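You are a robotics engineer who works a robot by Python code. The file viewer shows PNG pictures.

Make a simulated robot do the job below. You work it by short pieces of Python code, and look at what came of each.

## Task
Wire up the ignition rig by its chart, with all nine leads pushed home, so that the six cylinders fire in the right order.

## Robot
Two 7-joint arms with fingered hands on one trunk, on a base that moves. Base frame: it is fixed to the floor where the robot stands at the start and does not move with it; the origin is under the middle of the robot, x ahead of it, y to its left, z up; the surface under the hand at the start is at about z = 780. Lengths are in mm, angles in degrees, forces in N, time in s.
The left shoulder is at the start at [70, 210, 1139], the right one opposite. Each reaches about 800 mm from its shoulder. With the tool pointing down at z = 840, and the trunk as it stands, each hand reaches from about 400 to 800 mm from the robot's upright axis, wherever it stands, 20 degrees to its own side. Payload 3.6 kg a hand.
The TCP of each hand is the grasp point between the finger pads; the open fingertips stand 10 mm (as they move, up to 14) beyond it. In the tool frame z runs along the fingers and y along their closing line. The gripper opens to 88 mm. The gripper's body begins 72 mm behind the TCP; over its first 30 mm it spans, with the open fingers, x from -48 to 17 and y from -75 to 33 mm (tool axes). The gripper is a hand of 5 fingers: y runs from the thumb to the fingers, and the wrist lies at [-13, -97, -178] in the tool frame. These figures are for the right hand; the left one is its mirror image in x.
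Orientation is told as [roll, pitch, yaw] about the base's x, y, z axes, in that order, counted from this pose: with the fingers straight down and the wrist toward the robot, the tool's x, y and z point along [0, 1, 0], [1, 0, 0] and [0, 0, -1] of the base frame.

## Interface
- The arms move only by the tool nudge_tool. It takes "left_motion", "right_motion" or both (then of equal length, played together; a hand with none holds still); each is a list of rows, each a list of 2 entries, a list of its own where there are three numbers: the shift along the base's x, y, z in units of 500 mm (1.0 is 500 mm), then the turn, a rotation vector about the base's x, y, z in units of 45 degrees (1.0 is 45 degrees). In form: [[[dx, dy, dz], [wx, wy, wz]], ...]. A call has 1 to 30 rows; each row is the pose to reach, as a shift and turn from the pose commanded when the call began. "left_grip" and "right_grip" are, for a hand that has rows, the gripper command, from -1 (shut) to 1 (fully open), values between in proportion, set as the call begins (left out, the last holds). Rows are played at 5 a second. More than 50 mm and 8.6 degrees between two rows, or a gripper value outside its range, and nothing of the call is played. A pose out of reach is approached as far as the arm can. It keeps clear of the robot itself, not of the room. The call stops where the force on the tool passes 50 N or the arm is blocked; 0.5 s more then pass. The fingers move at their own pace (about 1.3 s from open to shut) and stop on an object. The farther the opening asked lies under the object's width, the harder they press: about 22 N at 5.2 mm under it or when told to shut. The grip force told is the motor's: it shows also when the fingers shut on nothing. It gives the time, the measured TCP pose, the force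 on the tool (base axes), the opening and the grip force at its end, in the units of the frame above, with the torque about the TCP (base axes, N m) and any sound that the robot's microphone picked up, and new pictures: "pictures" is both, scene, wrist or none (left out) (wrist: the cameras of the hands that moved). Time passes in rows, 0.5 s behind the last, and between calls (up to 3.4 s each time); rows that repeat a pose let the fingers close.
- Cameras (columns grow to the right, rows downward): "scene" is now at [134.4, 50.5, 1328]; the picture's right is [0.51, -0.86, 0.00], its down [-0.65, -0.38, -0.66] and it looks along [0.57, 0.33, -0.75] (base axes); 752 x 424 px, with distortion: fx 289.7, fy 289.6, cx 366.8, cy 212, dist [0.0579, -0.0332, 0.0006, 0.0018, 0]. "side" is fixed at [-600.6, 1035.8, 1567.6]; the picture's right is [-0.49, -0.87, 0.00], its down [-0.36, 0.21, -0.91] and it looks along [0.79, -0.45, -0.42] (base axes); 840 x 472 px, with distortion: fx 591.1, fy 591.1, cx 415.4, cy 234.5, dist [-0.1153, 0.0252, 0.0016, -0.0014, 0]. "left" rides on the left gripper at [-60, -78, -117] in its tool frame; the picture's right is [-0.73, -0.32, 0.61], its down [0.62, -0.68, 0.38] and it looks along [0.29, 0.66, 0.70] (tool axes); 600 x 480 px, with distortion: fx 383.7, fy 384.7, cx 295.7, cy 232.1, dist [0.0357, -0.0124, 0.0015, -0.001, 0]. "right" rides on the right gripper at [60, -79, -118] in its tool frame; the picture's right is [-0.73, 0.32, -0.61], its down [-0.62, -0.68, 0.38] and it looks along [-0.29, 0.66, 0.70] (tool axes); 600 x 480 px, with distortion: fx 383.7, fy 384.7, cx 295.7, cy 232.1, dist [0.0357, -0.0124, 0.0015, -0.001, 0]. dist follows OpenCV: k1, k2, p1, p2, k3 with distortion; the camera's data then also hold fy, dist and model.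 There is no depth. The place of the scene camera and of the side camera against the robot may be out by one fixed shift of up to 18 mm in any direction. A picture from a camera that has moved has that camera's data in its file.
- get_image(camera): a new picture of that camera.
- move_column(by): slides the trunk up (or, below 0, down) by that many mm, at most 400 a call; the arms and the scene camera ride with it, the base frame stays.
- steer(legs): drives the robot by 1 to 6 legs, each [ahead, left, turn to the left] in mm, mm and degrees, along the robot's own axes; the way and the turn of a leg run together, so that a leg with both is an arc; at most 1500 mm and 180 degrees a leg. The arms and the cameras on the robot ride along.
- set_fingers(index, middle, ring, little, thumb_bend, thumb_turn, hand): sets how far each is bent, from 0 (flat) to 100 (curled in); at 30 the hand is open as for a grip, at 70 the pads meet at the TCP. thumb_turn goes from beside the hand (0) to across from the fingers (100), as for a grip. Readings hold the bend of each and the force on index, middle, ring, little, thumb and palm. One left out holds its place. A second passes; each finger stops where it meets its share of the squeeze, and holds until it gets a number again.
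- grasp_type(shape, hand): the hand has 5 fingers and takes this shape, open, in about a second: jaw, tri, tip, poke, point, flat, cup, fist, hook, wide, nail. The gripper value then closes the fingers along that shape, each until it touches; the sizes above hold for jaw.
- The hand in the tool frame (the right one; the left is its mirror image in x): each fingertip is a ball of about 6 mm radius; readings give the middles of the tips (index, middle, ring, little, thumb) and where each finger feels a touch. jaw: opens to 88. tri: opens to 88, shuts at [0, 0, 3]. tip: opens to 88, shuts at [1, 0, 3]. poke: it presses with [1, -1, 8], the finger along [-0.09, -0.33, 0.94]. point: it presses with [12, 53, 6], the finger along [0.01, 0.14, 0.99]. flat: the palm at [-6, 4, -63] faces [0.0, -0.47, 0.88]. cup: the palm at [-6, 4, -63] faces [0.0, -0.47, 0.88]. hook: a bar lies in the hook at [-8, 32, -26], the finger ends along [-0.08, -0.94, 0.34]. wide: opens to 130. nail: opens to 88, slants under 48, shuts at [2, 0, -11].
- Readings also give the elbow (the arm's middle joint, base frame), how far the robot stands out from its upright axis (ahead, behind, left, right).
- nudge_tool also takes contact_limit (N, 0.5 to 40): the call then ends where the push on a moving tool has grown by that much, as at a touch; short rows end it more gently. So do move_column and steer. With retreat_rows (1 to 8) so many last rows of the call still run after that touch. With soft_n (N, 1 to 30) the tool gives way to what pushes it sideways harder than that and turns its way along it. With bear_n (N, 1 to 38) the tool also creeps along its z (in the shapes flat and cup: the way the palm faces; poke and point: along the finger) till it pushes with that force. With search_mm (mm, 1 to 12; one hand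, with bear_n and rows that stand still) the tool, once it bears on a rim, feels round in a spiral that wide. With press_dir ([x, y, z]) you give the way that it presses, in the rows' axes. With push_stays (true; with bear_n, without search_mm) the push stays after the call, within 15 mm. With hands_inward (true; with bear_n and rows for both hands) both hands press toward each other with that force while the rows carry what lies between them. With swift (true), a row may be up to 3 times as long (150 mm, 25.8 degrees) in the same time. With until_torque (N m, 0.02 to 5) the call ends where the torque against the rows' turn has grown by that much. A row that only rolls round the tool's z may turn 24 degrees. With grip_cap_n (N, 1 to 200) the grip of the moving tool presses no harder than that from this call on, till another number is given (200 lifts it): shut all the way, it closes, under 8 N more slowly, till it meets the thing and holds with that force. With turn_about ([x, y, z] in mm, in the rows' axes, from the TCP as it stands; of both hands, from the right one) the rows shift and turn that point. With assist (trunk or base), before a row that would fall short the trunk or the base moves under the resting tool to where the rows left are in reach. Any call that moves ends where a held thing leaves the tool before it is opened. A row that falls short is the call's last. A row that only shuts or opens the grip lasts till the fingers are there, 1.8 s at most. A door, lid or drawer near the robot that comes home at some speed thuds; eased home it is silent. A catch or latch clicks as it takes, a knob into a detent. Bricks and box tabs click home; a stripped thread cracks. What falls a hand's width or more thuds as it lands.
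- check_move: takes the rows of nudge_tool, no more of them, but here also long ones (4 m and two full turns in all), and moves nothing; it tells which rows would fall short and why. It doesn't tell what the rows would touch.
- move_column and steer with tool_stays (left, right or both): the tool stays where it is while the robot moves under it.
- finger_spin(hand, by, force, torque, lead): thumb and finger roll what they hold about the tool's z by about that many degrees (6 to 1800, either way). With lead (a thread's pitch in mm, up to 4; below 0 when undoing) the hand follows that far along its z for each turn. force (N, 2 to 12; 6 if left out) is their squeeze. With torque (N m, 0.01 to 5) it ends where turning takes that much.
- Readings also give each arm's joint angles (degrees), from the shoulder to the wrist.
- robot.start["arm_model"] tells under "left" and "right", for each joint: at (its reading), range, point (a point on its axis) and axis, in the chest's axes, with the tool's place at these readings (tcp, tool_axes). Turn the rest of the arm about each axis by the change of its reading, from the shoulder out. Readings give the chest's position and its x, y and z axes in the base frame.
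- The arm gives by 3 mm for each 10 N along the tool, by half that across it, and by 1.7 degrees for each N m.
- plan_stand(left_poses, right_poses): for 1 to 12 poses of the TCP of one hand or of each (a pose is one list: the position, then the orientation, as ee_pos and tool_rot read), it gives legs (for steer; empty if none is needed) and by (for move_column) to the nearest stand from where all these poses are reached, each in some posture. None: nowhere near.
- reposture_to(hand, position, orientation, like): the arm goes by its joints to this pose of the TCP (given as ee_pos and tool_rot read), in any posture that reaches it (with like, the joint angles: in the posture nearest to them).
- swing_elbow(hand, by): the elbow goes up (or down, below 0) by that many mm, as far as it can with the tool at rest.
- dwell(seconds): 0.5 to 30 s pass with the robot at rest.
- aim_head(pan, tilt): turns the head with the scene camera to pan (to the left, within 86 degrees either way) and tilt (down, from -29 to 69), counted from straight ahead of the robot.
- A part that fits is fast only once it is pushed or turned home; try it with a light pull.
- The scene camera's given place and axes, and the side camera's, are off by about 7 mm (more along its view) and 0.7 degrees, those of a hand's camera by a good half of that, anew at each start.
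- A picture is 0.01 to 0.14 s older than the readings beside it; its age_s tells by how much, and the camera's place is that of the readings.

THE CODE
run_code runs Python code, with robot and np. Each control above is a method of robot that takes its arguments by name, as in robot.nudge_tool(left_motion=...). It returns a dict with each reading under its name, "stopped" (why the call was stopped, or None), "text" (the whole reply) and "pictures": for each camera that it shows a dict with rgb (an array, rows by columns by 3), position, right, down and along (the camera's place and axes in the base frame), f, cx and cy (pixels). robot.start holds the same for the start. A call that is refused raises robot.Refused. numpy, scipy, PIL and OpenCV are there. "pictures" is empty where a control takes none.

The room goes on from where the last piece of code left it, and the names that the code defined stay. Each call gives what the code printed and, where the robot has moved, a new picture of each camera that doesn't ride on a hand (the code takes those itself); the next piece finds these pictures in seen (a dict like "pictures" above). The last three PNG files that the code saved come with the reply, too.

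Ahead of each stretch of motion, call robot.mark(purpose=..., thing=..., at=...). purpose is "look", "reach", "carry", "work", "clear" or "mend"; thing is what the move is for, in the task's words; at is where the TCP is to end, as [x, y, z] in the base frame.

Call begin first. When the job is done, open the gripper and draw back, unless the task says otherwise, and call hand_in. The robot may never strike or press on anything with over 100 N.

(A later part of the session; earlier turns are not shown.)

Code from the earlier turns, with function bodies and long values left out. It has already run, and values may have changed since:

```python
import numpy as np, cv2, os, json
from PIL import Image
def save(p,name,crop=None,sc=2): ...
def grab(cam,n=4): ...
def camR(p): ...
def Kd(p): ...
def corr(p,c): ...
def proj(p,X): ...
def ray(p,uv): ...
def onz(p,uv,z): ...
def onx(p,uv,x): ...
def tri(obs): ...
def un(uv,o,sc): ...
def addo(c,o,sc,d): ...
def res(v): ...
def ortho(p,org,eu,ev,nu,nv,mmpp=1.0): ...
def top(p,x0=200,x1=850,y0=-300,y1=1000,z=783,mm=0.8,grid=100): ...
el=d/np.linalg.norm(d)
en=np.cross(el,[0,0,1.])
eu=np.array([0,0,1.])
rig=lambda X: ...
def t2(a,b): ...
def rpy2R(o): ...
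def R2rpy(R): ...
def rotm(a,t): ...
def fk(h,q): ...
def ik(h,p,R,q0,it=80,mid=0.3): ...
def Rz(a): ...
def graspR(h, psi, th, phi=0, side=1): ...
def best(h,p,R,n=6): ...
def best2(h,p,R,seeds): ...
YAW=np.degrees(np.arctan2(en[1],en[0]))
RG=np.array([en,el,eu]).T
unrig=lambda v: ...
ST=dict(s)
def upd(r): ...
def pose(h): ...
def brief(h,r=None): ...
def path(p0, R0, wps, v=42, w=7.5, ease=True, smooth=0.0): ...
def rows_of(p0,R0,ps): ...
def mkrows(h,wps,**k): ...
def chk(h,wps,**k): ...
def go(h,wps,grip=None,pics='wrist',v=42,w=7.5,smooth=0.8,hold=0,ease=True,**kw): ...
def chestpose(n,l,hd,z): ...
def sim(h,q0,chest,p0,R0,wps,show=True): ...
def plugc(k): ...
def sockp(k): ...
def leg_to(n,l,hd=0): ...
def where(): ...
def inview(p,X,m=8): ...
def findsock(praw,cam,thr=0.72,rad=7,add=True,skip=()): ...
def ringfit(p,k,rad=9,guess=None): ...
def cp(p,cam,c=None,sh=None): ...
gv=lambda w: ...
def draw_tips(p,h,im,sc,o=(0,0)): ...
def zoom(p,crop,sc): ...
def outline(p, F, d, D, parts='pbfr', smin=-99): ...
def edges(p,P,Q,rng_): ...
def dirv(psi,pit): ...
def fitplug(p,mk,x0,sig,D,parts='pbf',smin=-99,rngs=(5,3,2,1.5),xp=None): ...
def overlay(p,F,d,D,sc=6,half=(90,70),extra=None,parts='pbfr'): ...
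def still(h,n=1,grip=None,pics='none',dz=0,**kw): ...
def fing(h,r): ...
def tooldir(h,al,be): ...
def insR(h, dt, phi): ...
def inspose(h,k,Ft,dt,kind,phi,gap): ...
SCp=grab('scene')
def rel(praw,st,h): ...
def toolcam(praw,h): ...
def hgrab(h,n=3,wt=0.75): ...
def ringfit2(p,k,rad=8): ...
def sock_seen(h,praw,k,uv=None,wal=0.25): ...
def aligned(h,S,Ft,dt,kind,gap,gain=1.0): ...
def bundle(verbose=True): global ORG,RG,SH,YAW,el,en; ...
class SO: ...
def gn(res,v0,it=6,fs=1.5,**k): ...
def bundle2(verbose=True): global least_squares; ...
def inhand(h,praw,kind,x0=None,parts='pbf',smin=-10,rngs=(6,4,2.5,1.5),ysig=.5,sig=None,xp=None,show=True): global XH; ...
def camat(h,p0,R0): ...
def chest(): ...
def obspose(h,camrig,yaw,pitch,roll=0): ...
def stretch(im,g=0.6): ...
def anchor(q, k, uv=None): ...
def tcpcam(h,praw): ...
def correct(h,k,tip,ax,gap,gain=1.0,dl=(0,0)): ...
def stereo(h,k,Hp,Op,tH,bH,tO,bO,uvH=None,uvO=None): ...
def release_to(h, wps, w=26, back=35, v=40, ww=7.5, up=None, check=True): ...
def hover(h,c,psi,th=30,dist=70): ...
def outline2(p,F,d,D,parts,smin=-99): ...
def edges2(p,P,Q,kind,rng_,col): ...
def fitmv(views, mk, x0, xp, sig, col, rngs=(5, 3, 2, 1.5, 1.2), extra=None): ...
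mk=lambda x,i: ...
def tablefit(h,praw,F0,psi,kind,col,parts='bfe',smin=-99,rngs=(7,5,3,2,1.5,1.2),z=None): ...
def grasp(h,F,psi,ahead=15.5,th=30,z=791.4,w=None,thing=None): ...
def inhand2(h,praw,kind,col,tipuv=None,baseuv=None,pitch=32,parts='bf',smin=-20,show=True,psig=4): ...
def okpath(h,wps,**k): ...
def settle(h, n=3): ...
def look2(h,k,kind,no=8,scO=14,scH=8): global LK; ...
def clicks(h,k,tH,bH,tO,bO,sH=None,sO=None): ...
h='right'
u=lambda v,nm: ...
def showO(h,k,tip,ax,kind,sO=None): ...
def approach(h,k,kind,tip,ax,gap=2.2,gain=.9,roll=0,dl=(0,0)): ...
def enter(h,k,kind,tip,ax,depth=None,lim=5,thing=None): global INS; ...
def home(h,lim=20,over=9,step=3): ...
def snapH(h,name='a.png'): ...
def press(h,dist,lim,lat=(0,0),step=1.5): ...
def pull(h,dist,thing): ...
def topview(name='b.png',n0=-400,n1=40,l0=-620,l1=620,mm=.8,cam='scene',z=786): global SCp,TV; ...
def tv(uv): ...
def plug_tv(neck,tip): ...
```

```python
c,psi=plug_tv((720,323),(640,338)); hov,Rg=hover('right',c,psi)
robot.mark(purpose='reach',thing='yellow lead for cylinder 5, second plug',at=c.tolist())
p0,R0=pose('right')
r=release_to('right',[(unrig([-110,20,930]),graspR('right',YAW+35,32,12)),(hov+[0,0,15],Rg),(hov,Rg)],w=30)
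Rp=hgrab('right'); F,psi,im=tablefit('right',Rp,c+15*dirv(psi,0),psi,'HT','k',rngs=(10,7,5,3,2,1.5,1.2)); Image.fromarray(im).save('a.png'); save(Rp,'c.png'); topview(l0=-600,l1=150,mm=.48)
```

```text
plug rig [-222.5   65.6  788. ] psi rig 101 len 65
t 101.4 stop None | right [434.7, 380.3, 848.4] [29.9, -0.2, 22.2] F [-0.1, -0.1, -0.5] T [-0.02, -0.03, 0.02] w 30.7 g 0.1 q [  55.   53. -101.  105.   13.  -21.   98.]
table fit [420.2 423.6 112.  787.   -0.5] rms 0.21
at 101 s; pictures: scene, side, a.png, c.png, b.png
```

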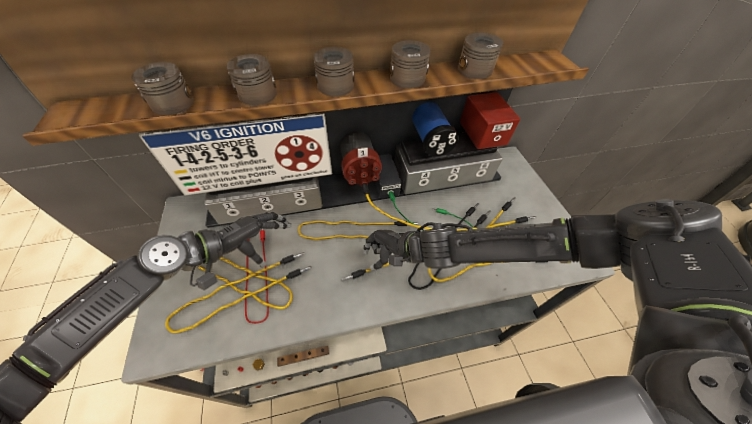

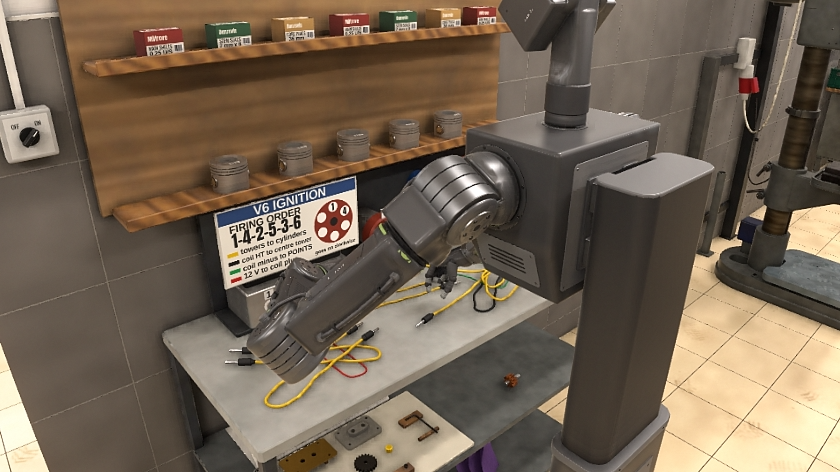

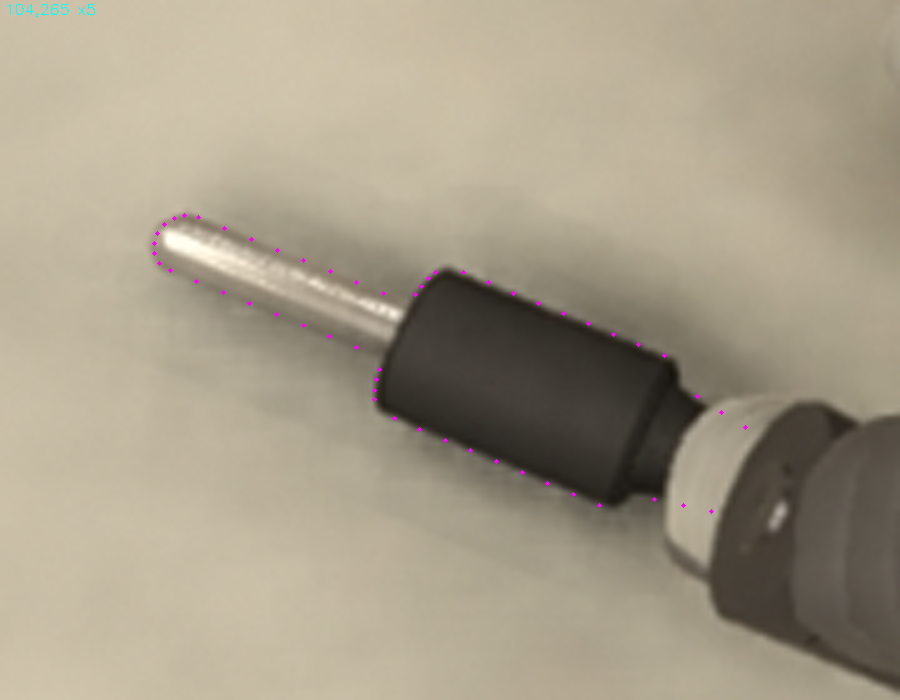

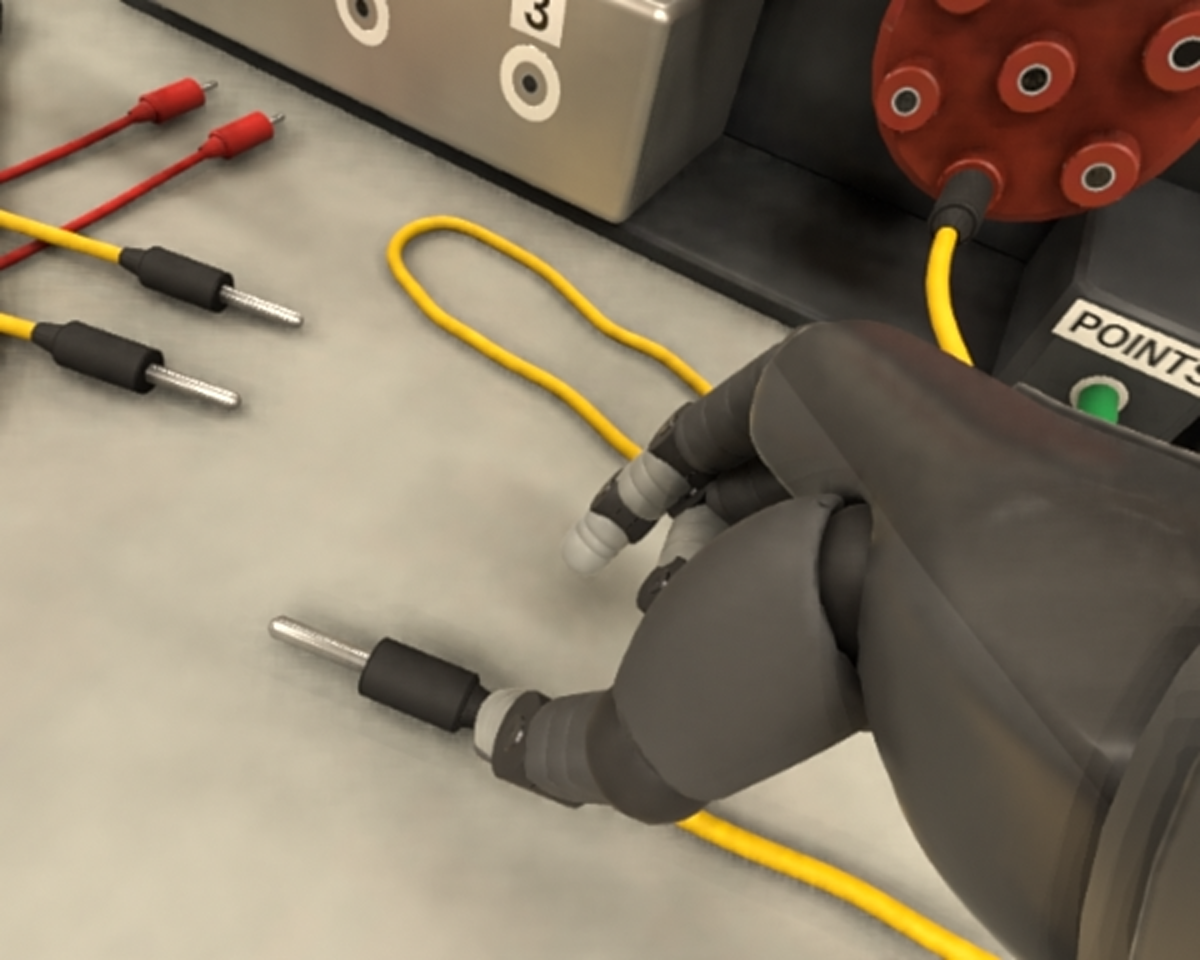

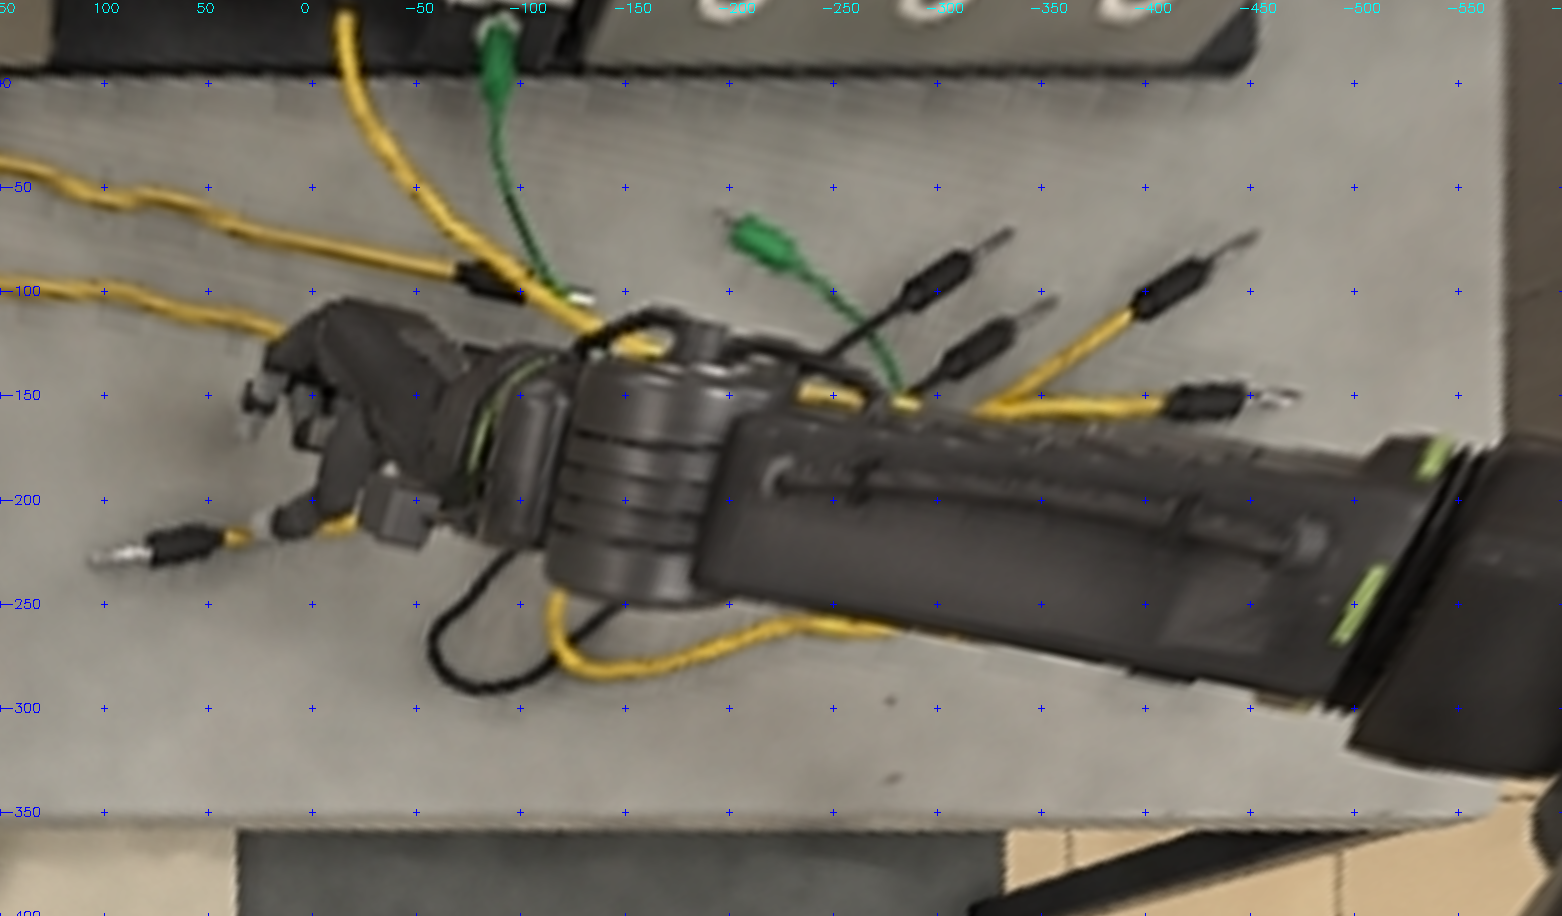

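```python
T=findsock(Rp,'right',rad=6,thr=.9,skip=('pts','T5'))
def grasp(h,F,psi,ahead=18,th=30,z=791.4,w=None,thing=None,**kw):
    d=dirv(psi,0); R=graspR(h,psi,th); tg=F-ahead*d-R@np.array([.4 if h=='right' else -.4,.3,3.]); tg[2]=z
    if thing: robot.mark(purpose='reach',thing=thing,at=tg.tolist())
    p0,R0=pose(h); ps=path(p0,R0,[(tg+[0,0,24]-6*d,R),(tg+[0,0,4],R)],v=26,w=6,smooth=.7)+[(tg+[0,0,1.5],R),(tg,R),(tg,R)]
    a={h+'_motion':rows_of(p0,R0,ps)}
    if w: a[h+'_grip']=gv(w)
    r=upd(robot.nudge_tool(**a)); brief(h); fing(h,r); e=tg-pose(h)[0]; print('err',e)
    dz=float(np.clip(e[2],-2,2)) if abs(e[2])>.7 else 0
    if ST[h+'_wrist_force'][2]>2.5: dz=.3*(ST[h+'_wrist_force'][2]-1)
    r=still(h,1,grip=-1,dz=dz,**kw); fing(h,r); return tg
tg=grasp('right',F,psi,thing='yellow lead for cylinder 5, second plug',grip_cap_n=22)
Rp=settle('right'); Ft,dt,im=inhand2('right',Rp,'HT','k',parts='bfe',smin=-10,psig=1.2); Image.fromarray(im).save('a.png')
p0,R0=pose('right')
for phi in (15,30,45):
    pp,Ri=inspose('right','c5',Ft,dt,'HT',phi,7); pe,_=inspose('right','c5',Ft,dt,'HT',phi,-50)
    mid=(unrig([-190,-110,880]),graspR('right',YAW+45,31,phi/2))
    print(phi,okpath('right',[(p0+[0,0,50],R0),mid,(pp-35*en+[0,0,10],Ri),(pp,Ri),(pe,Ri)]))
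    sim('right',ST['right_joint angles'],chest(),p0,R0,[(pp,Ri),(pe,Ri)])
```

```text
right c3(0.5,-0.2|0.96) T2(-0.2,0.0|0.99) T3(0.0,0.0|0.99) TC(-0.2,0.0|1.00)
t 102.9 stop None | right [426.2, 403.5, 792.5] [30.1, 0.4, 22.0] F [-0.2, -0.1, 0.3] T [-0.02, -0.01, 0.02] w 30.7 g 0.1 q [ 46.  45. -97.  94.   4. -19. 103.]
tips [0.3, 21.1, 3.6] [0.8, -21.9, 3.1] ff [0.0, 0.1, 0.0, 0.0, 0.1, 0.0] touch None []
err [ 1.1  1.6 -1.1]
t 103.7 stop None | right [426.3, 405.7, 791.5] [30.1, 0.4, 22.0] F [-0.4, -0.2, 1.7] T [-0.02, -0.01, -0.01] w 7.5 g 6.4 q [ 46.  45. -97.  94.   4. -19. 103.]
tips [0.5, 13.3, 4.1] [-0.6, -12.6, 2.9] ff [1.9, 0.1, 0.0, 0.1, 1.5, 0.0] touch [[-1.5, 8.2, 6.8], None, None, None, [-0.8, -8.0, 4.5]] []
in hand: ahead,y,up,pitch,yaw [18.7  0.8 -2.5 32.1  0.7] rms 0.17 sd [0.2 0.3 0.6 1.  0.9] tip [40.5  1.4 30.6]
15 (19, 'every row is in reach')
[ -57.6 -270.6  842.1] err 0.0 worst 0.0 margin 19 [ 24.  16.   6.  66.  -9. -62.  97.] elbow [ 217. -298. -256.]
[  -0.6 -270.6  842.1] err 0.0 worst 0.0 margin 29 [ 41.  13.   9.  41. -16. -52.  97.] elbow [ 284. -285. -208.]
30 (19, 'every row is in reach')
[ -57.6 -271.7  841.9] err 0.0 worst 0.0 margin 21 [ 27.  33. -15.  61.  26. -60. 107.] elbow [ 214. -373. -219.]
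[  -0.6 -271.7  841.9] err 0.0 worst 0.0 margin 31 [ 46.  25. -17.  33.  24. -50.  98.] elbow [ 289. -335. -177.]
45 (20, 'right hand would fall short: row 20 (row 20: the arm is stretched; short by 11.0 mm and 0.0 degrees; the last pose is in reach with the trunk moved by -50.0 mm; with assist the robot looks for a place from which the rows are in reach)')
[ -57.6 -272.7  841.3] err 0.0 worst 0.0 margin 30 [ 35.  42. -33.  52.  60. -51. 102.] elbow [ 226. -405. -182.]
[  -0.6 -272.7  841.3] err 16.2 worst 16.2 margin 18 [ 53.  30. -40.  20.  66. -47.  86.] elbow [ 303. -347. -148.]
at 104 s; pictures: scene, side, a.png
```

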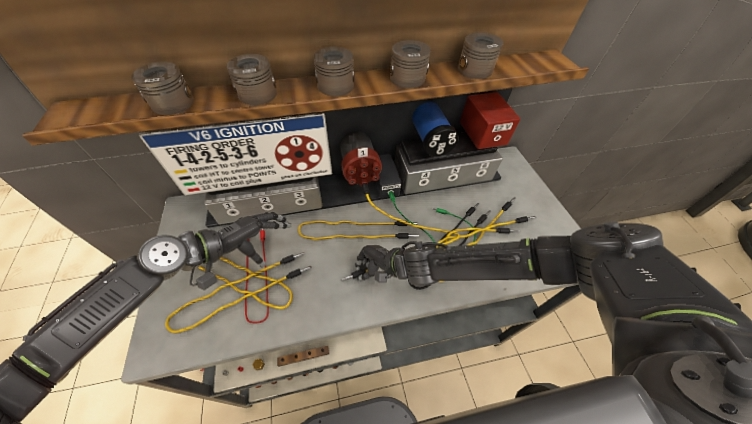

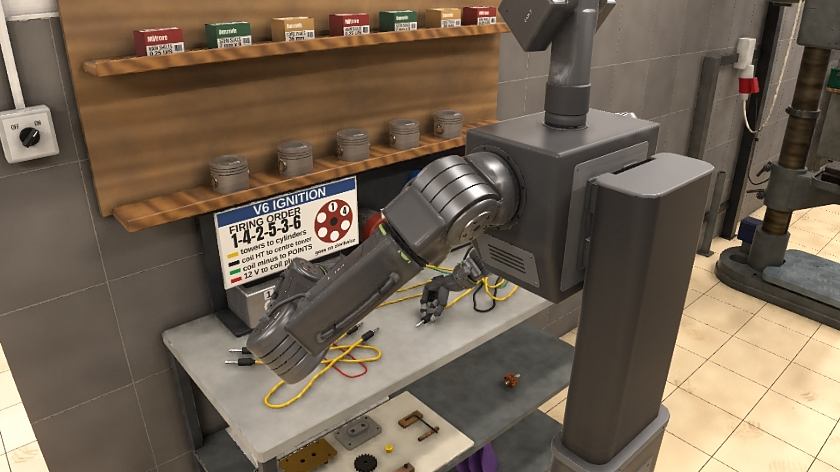

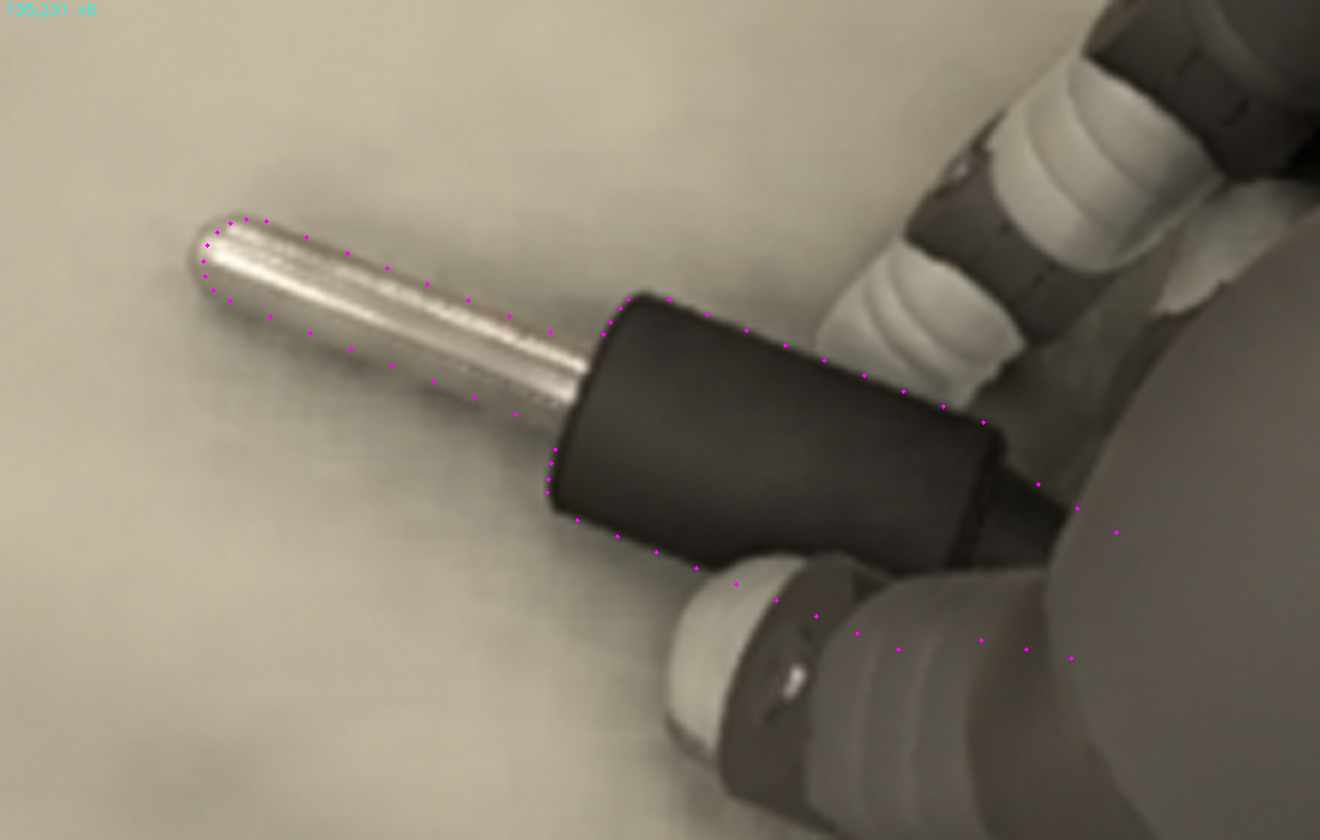

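```python
r=upd(robot.dwell(seconds=0.5)); brief('right'); fing('right',r)
Rp=settle('right'); Ft,dt,im=inhand2('right',Rp,'HT','k',parts='bfe',smin=-10,psig=1.2); Image.fromarray(im).save('a.png')
```

```text
t 104.2 stop None | right [426.2, 405.7, 791.1] [30.1, 0.4, 22.0] F [-0.5, -0.1, 0.1] T [-0.03, 0.02, 0.02] w 9.5 g 10.0 q [ 46.  45. -97.  94.   4. -19. 103.]
tips [-0.1, 9.7, 2.8] [0.5, -12.1, 1.9] ff [10.9, 0.0, 0.1, 0.0, 10.9, 0.0] touch [[0.3, 6.5, 3.9], None, None, None, [0.2, -7.7, 1.8]] []
in hand: ahead,y,up,pitch,yaw [18.2 -0.  -1.3 32.1 -0.7] rms 0.14 sd [0.1 0.3 0.6 1.  0.8] tip [40.7 -0.6 29.3]
at 104 s; pictures: scene, side, a.png
```

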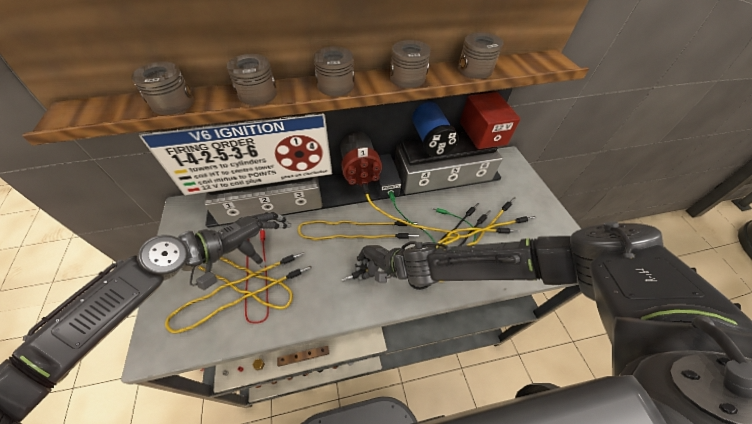

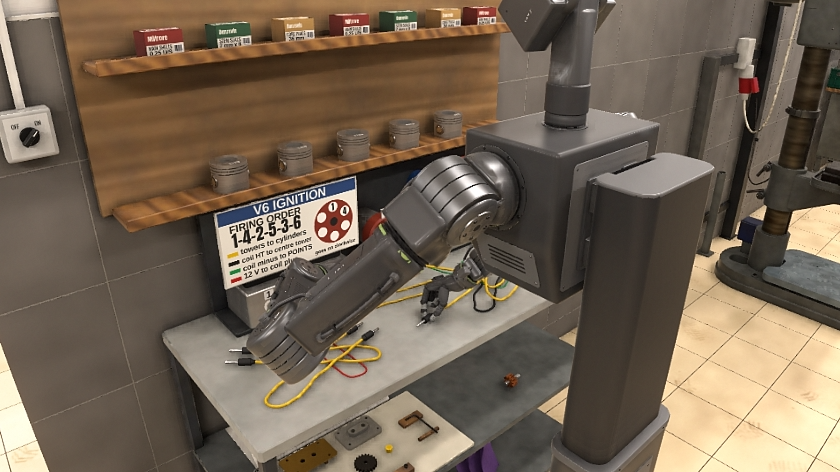

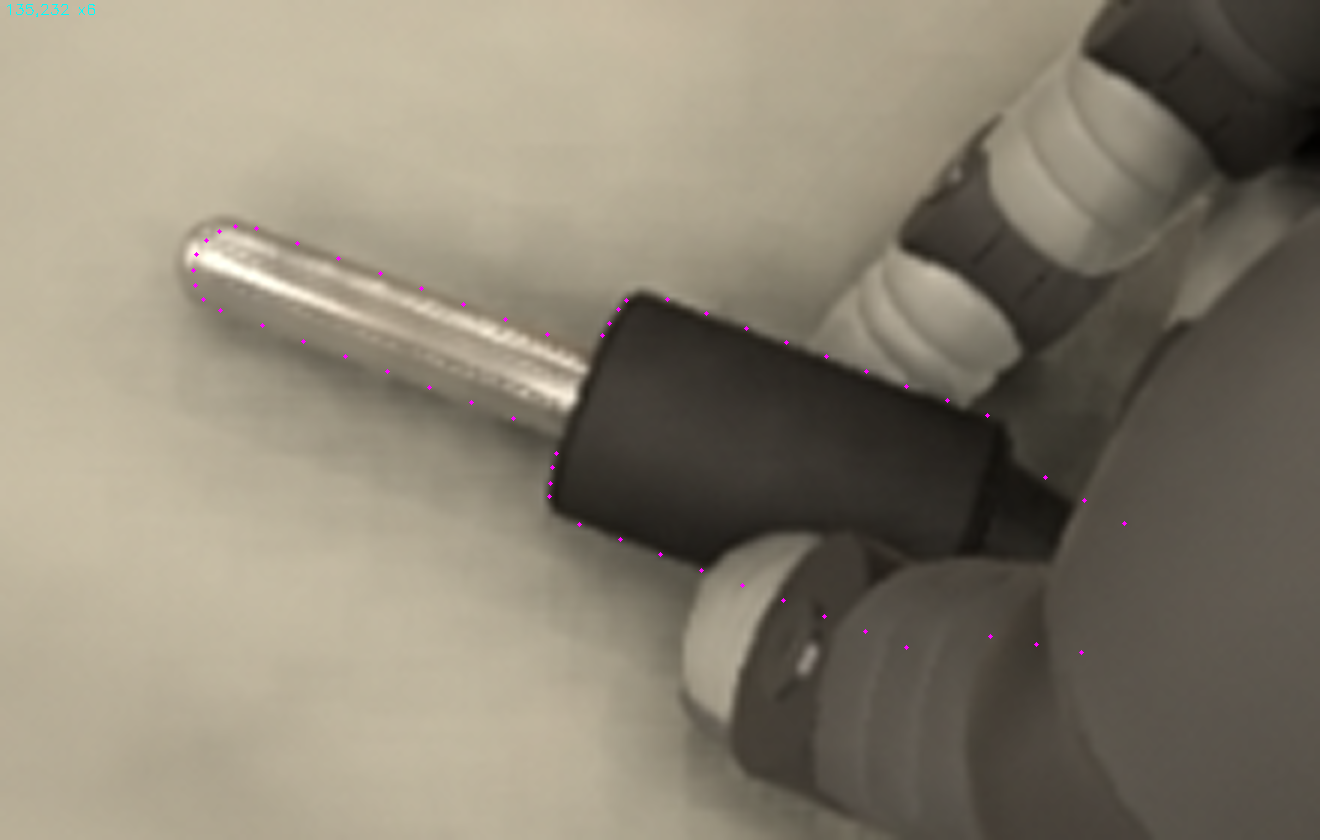

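```python
h='right'; p0,R0=pose(h); pp,Ri=inspose(h,'c5',Ft,dt,'HT',20,8)
robot.mark(purpose='carry',thing='yellow lead to cylinder 5',at=pp.tolist())
wps=[(p0+[0,0,55],R0),(unrig([-215,-110,905]),graspR(h,YAW+55,31,8)),(pp-55*en+[0,0,35],Ri),(pp-20*en+[0,0,3],Ri),(pp,Ri)]
print(okpath(h,wps,v=36,w=7))
r=go(h,wps,v=36,w=7,hold=1,pics='none'); fing(h,r)
Hp,Op=look2(h,'c5','HT'); save(Op,'a.png')
```

```text
(20, 'every row is in reach')
t 109.2 stop None | right [655.5, 112.3, 840.0] [31.7, 19.8, -79.4] F [0.3, -0.7, 0.5] T [0.03, -0.01, -0.05] w 7.6 g 9.2 q [ 51.  49. -77.  64.  39. -50. 143.]
tips [-0.5, 10.0, 4.2] [-2.7, -10.5, 1.6] ff [12.2, 0.0, 0.1, 0.0, 12.4, 0.0] touch [[0.2, 7.8, 4.2], None, None, None, [-1.2, -6.9, 2.2]] []
at 109 s; pictures: scene, side, H.png, O.png, a.png
```

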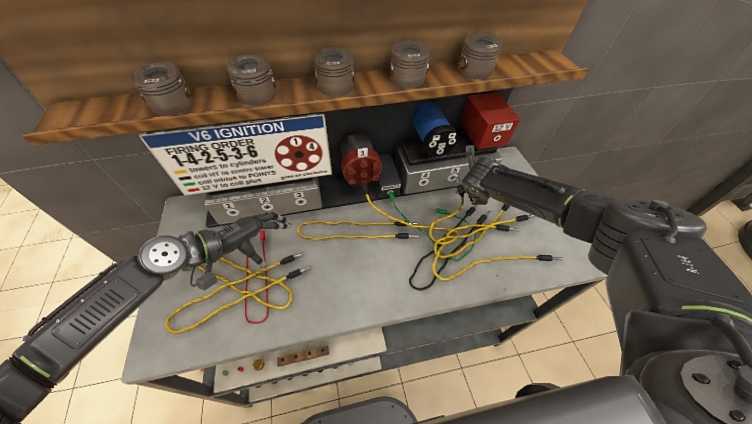

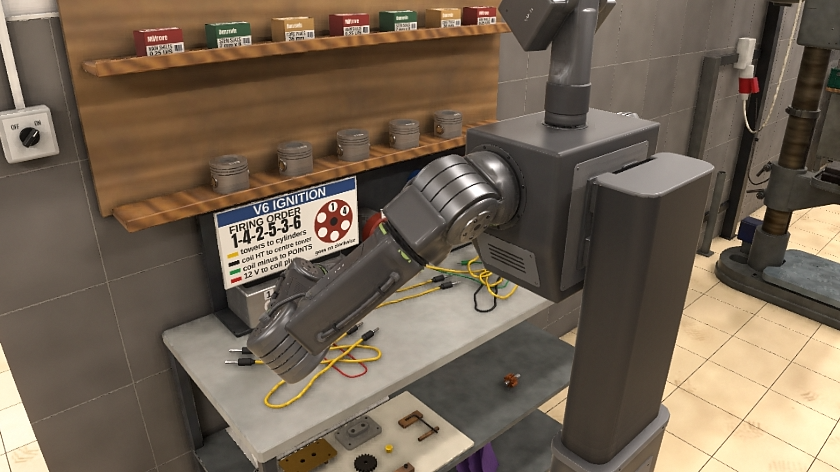

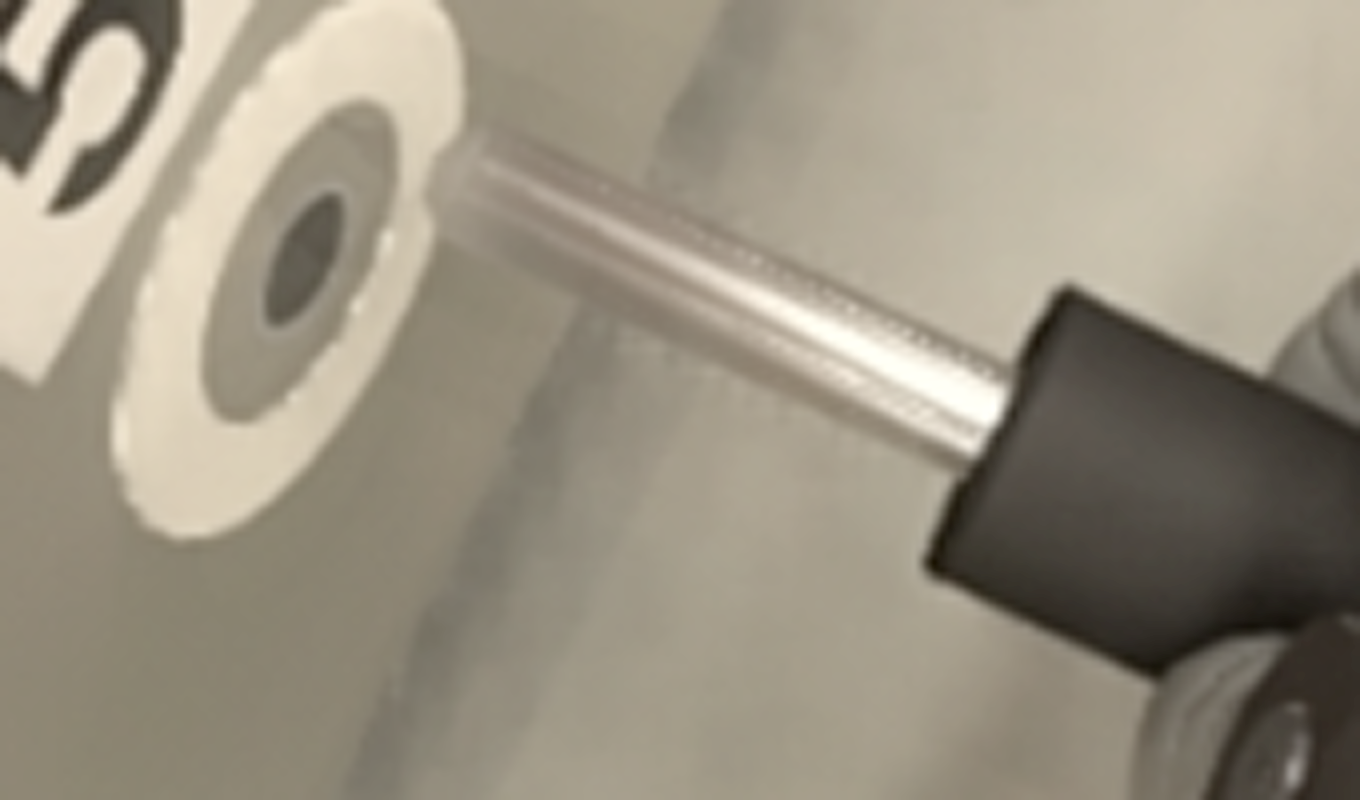

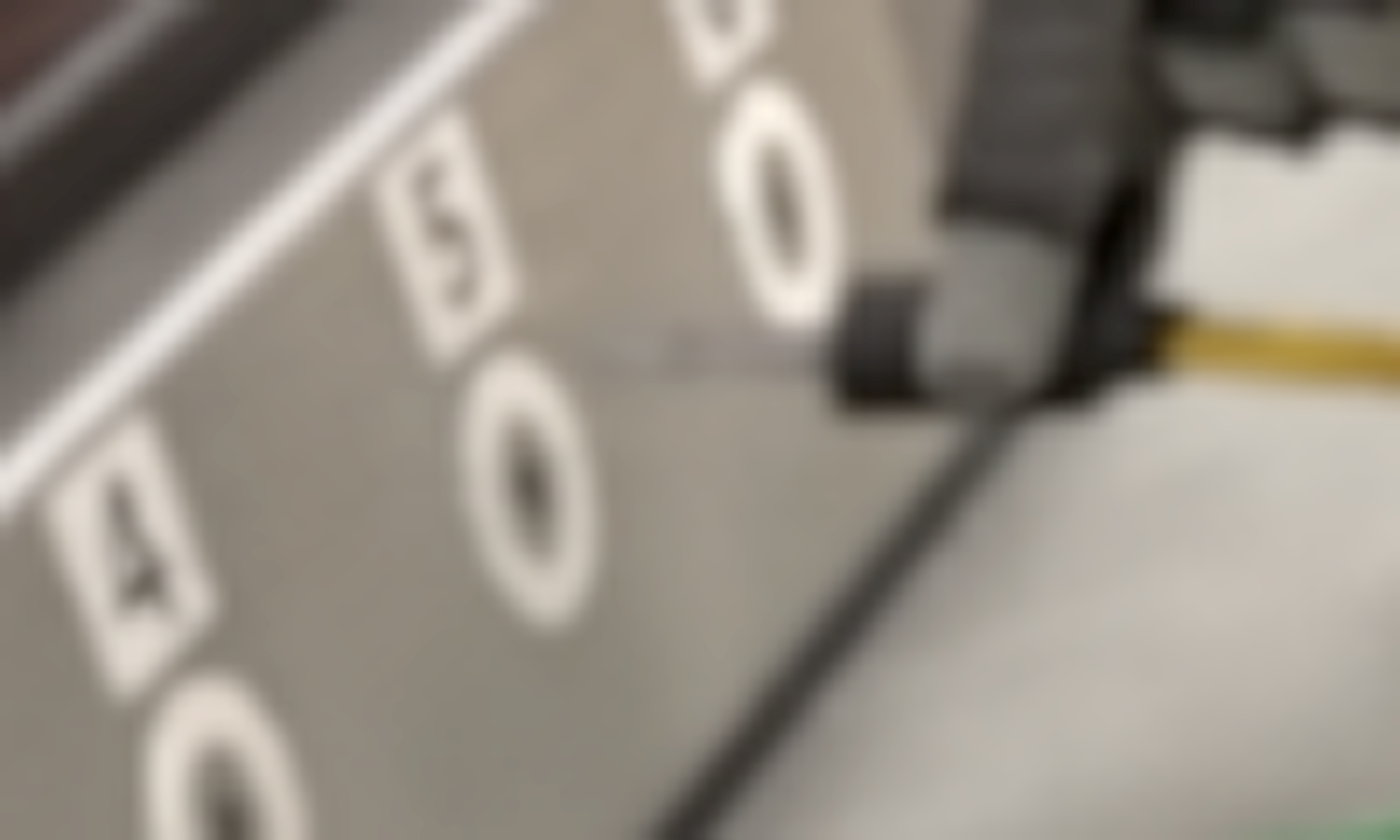

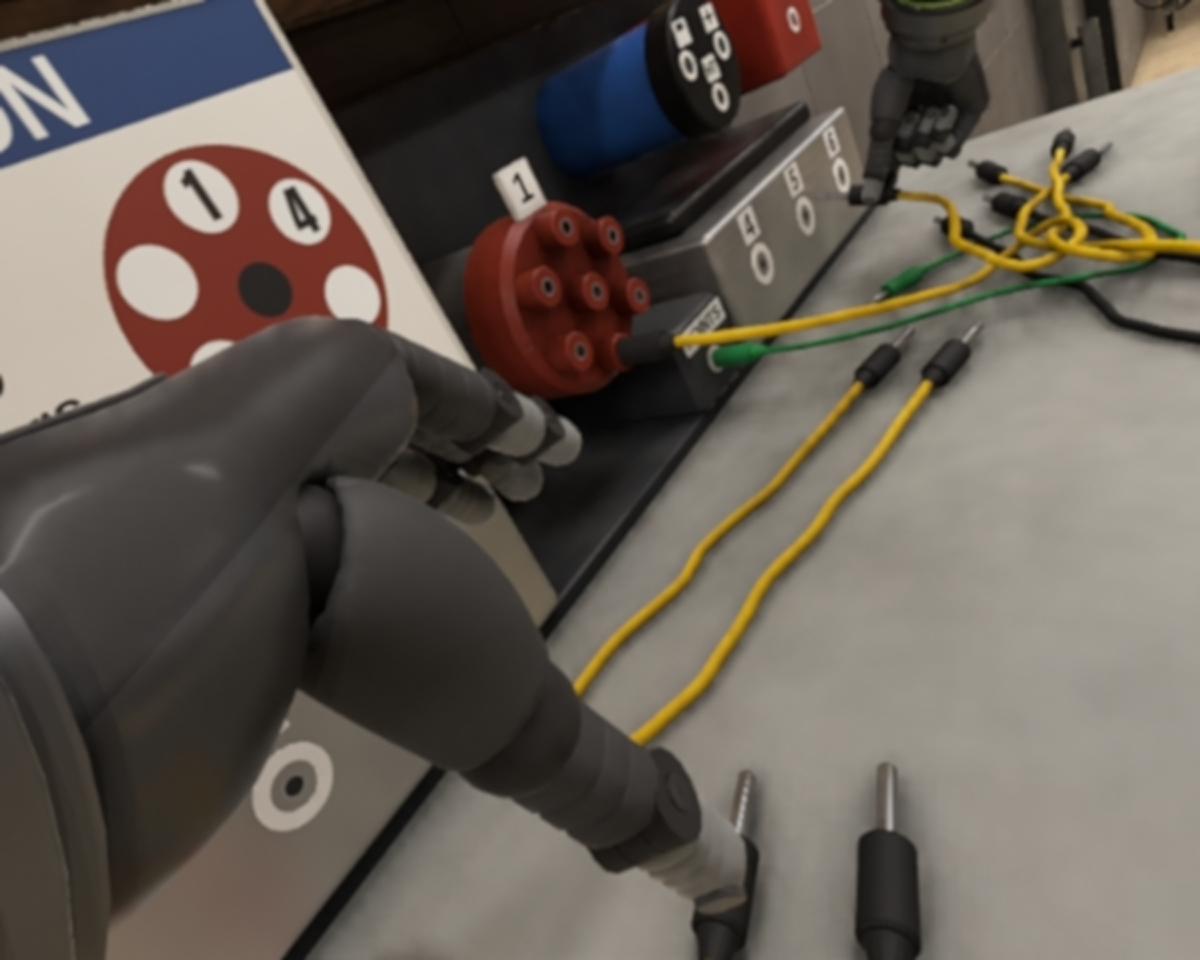

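```python
tip,ax=clicks(h,'c5',(431,171),(985,420),(565,352),(1165,345),sH=(304,260),sO=(528,486))
Ft,dt,im=inhand2(h,LK['H'][0],'HT','k',tipuv=u((431,171),'H'),parts='bfe',smin=-10,psig=10,pitch=25)
showO(h,'c5',tip,ax,'HT',sO=(528,486)); Image.fromarray(im).save('a.png')
```

```text
anchor shifts [0.2 0.4 0. ] [ 0.4  0.4 -0.8] | tip-socket [-8.7 -4.2 11.7] axis l,z [-1.3 16.2] obs px resid [ 1.1 -0. ]
tool tip [45.7 -2.9 17.8] pitch 16.0 yaw -5.1
in hand: ahead,y,up,pitch,yaw [18.1  1.1 -2.5 18.7 -2.9] rms 0.23 sd [0.2 0.4 0.8 1.8 1. ] tip [45.2 -1.4 20.3]
at 109 s; pictures: b.png, a.png
```

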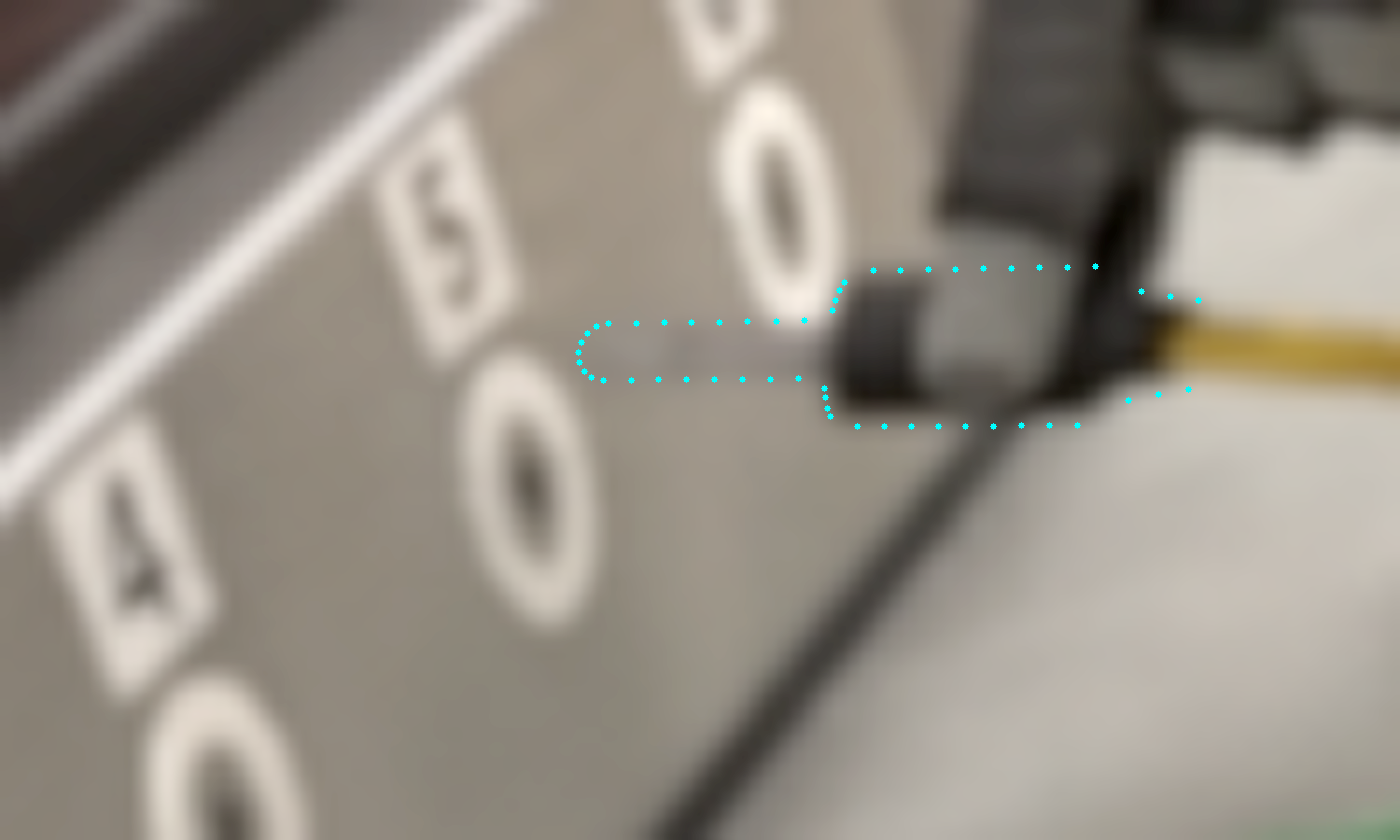

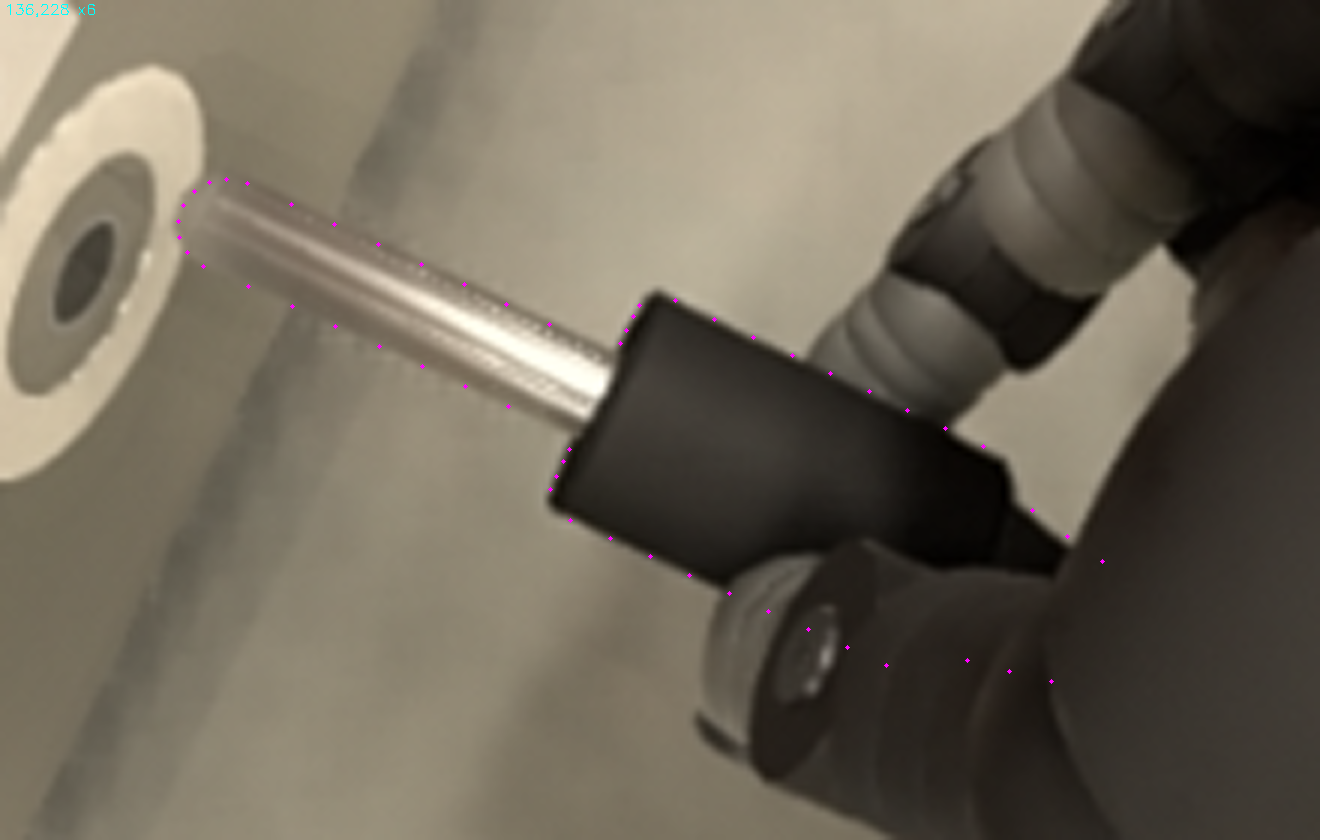

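```python
Hp,Op=approach(h,'c5','HT',tip,ax,gap=2.2,gain=0.55)
```

```text
t 110.5 stop None | right [660.6, 115.9, 835.0] [22.4, 19.4, -81.9] F [-0.4, -0.1, -0.3] T [0.02, -0.02, -0.06] w 8.9 g 9.8 q [ 55.  43. -77.  54.  48. -56. 130.]
tips [1.2, 9.7, 3.3] [-0.7, -12.9, 2.8] ff [10.5, 0.0, 0.0, 0.0, 10.7, 0.0] touch [[-0.4, 6.9, 3.5], None, None, None, [-1.2, -8.6, 1.9]] []
tracking [ 0.1 -1.1 -0.9]
at 111 s; pictures: scene, side, H.png, O.png
```

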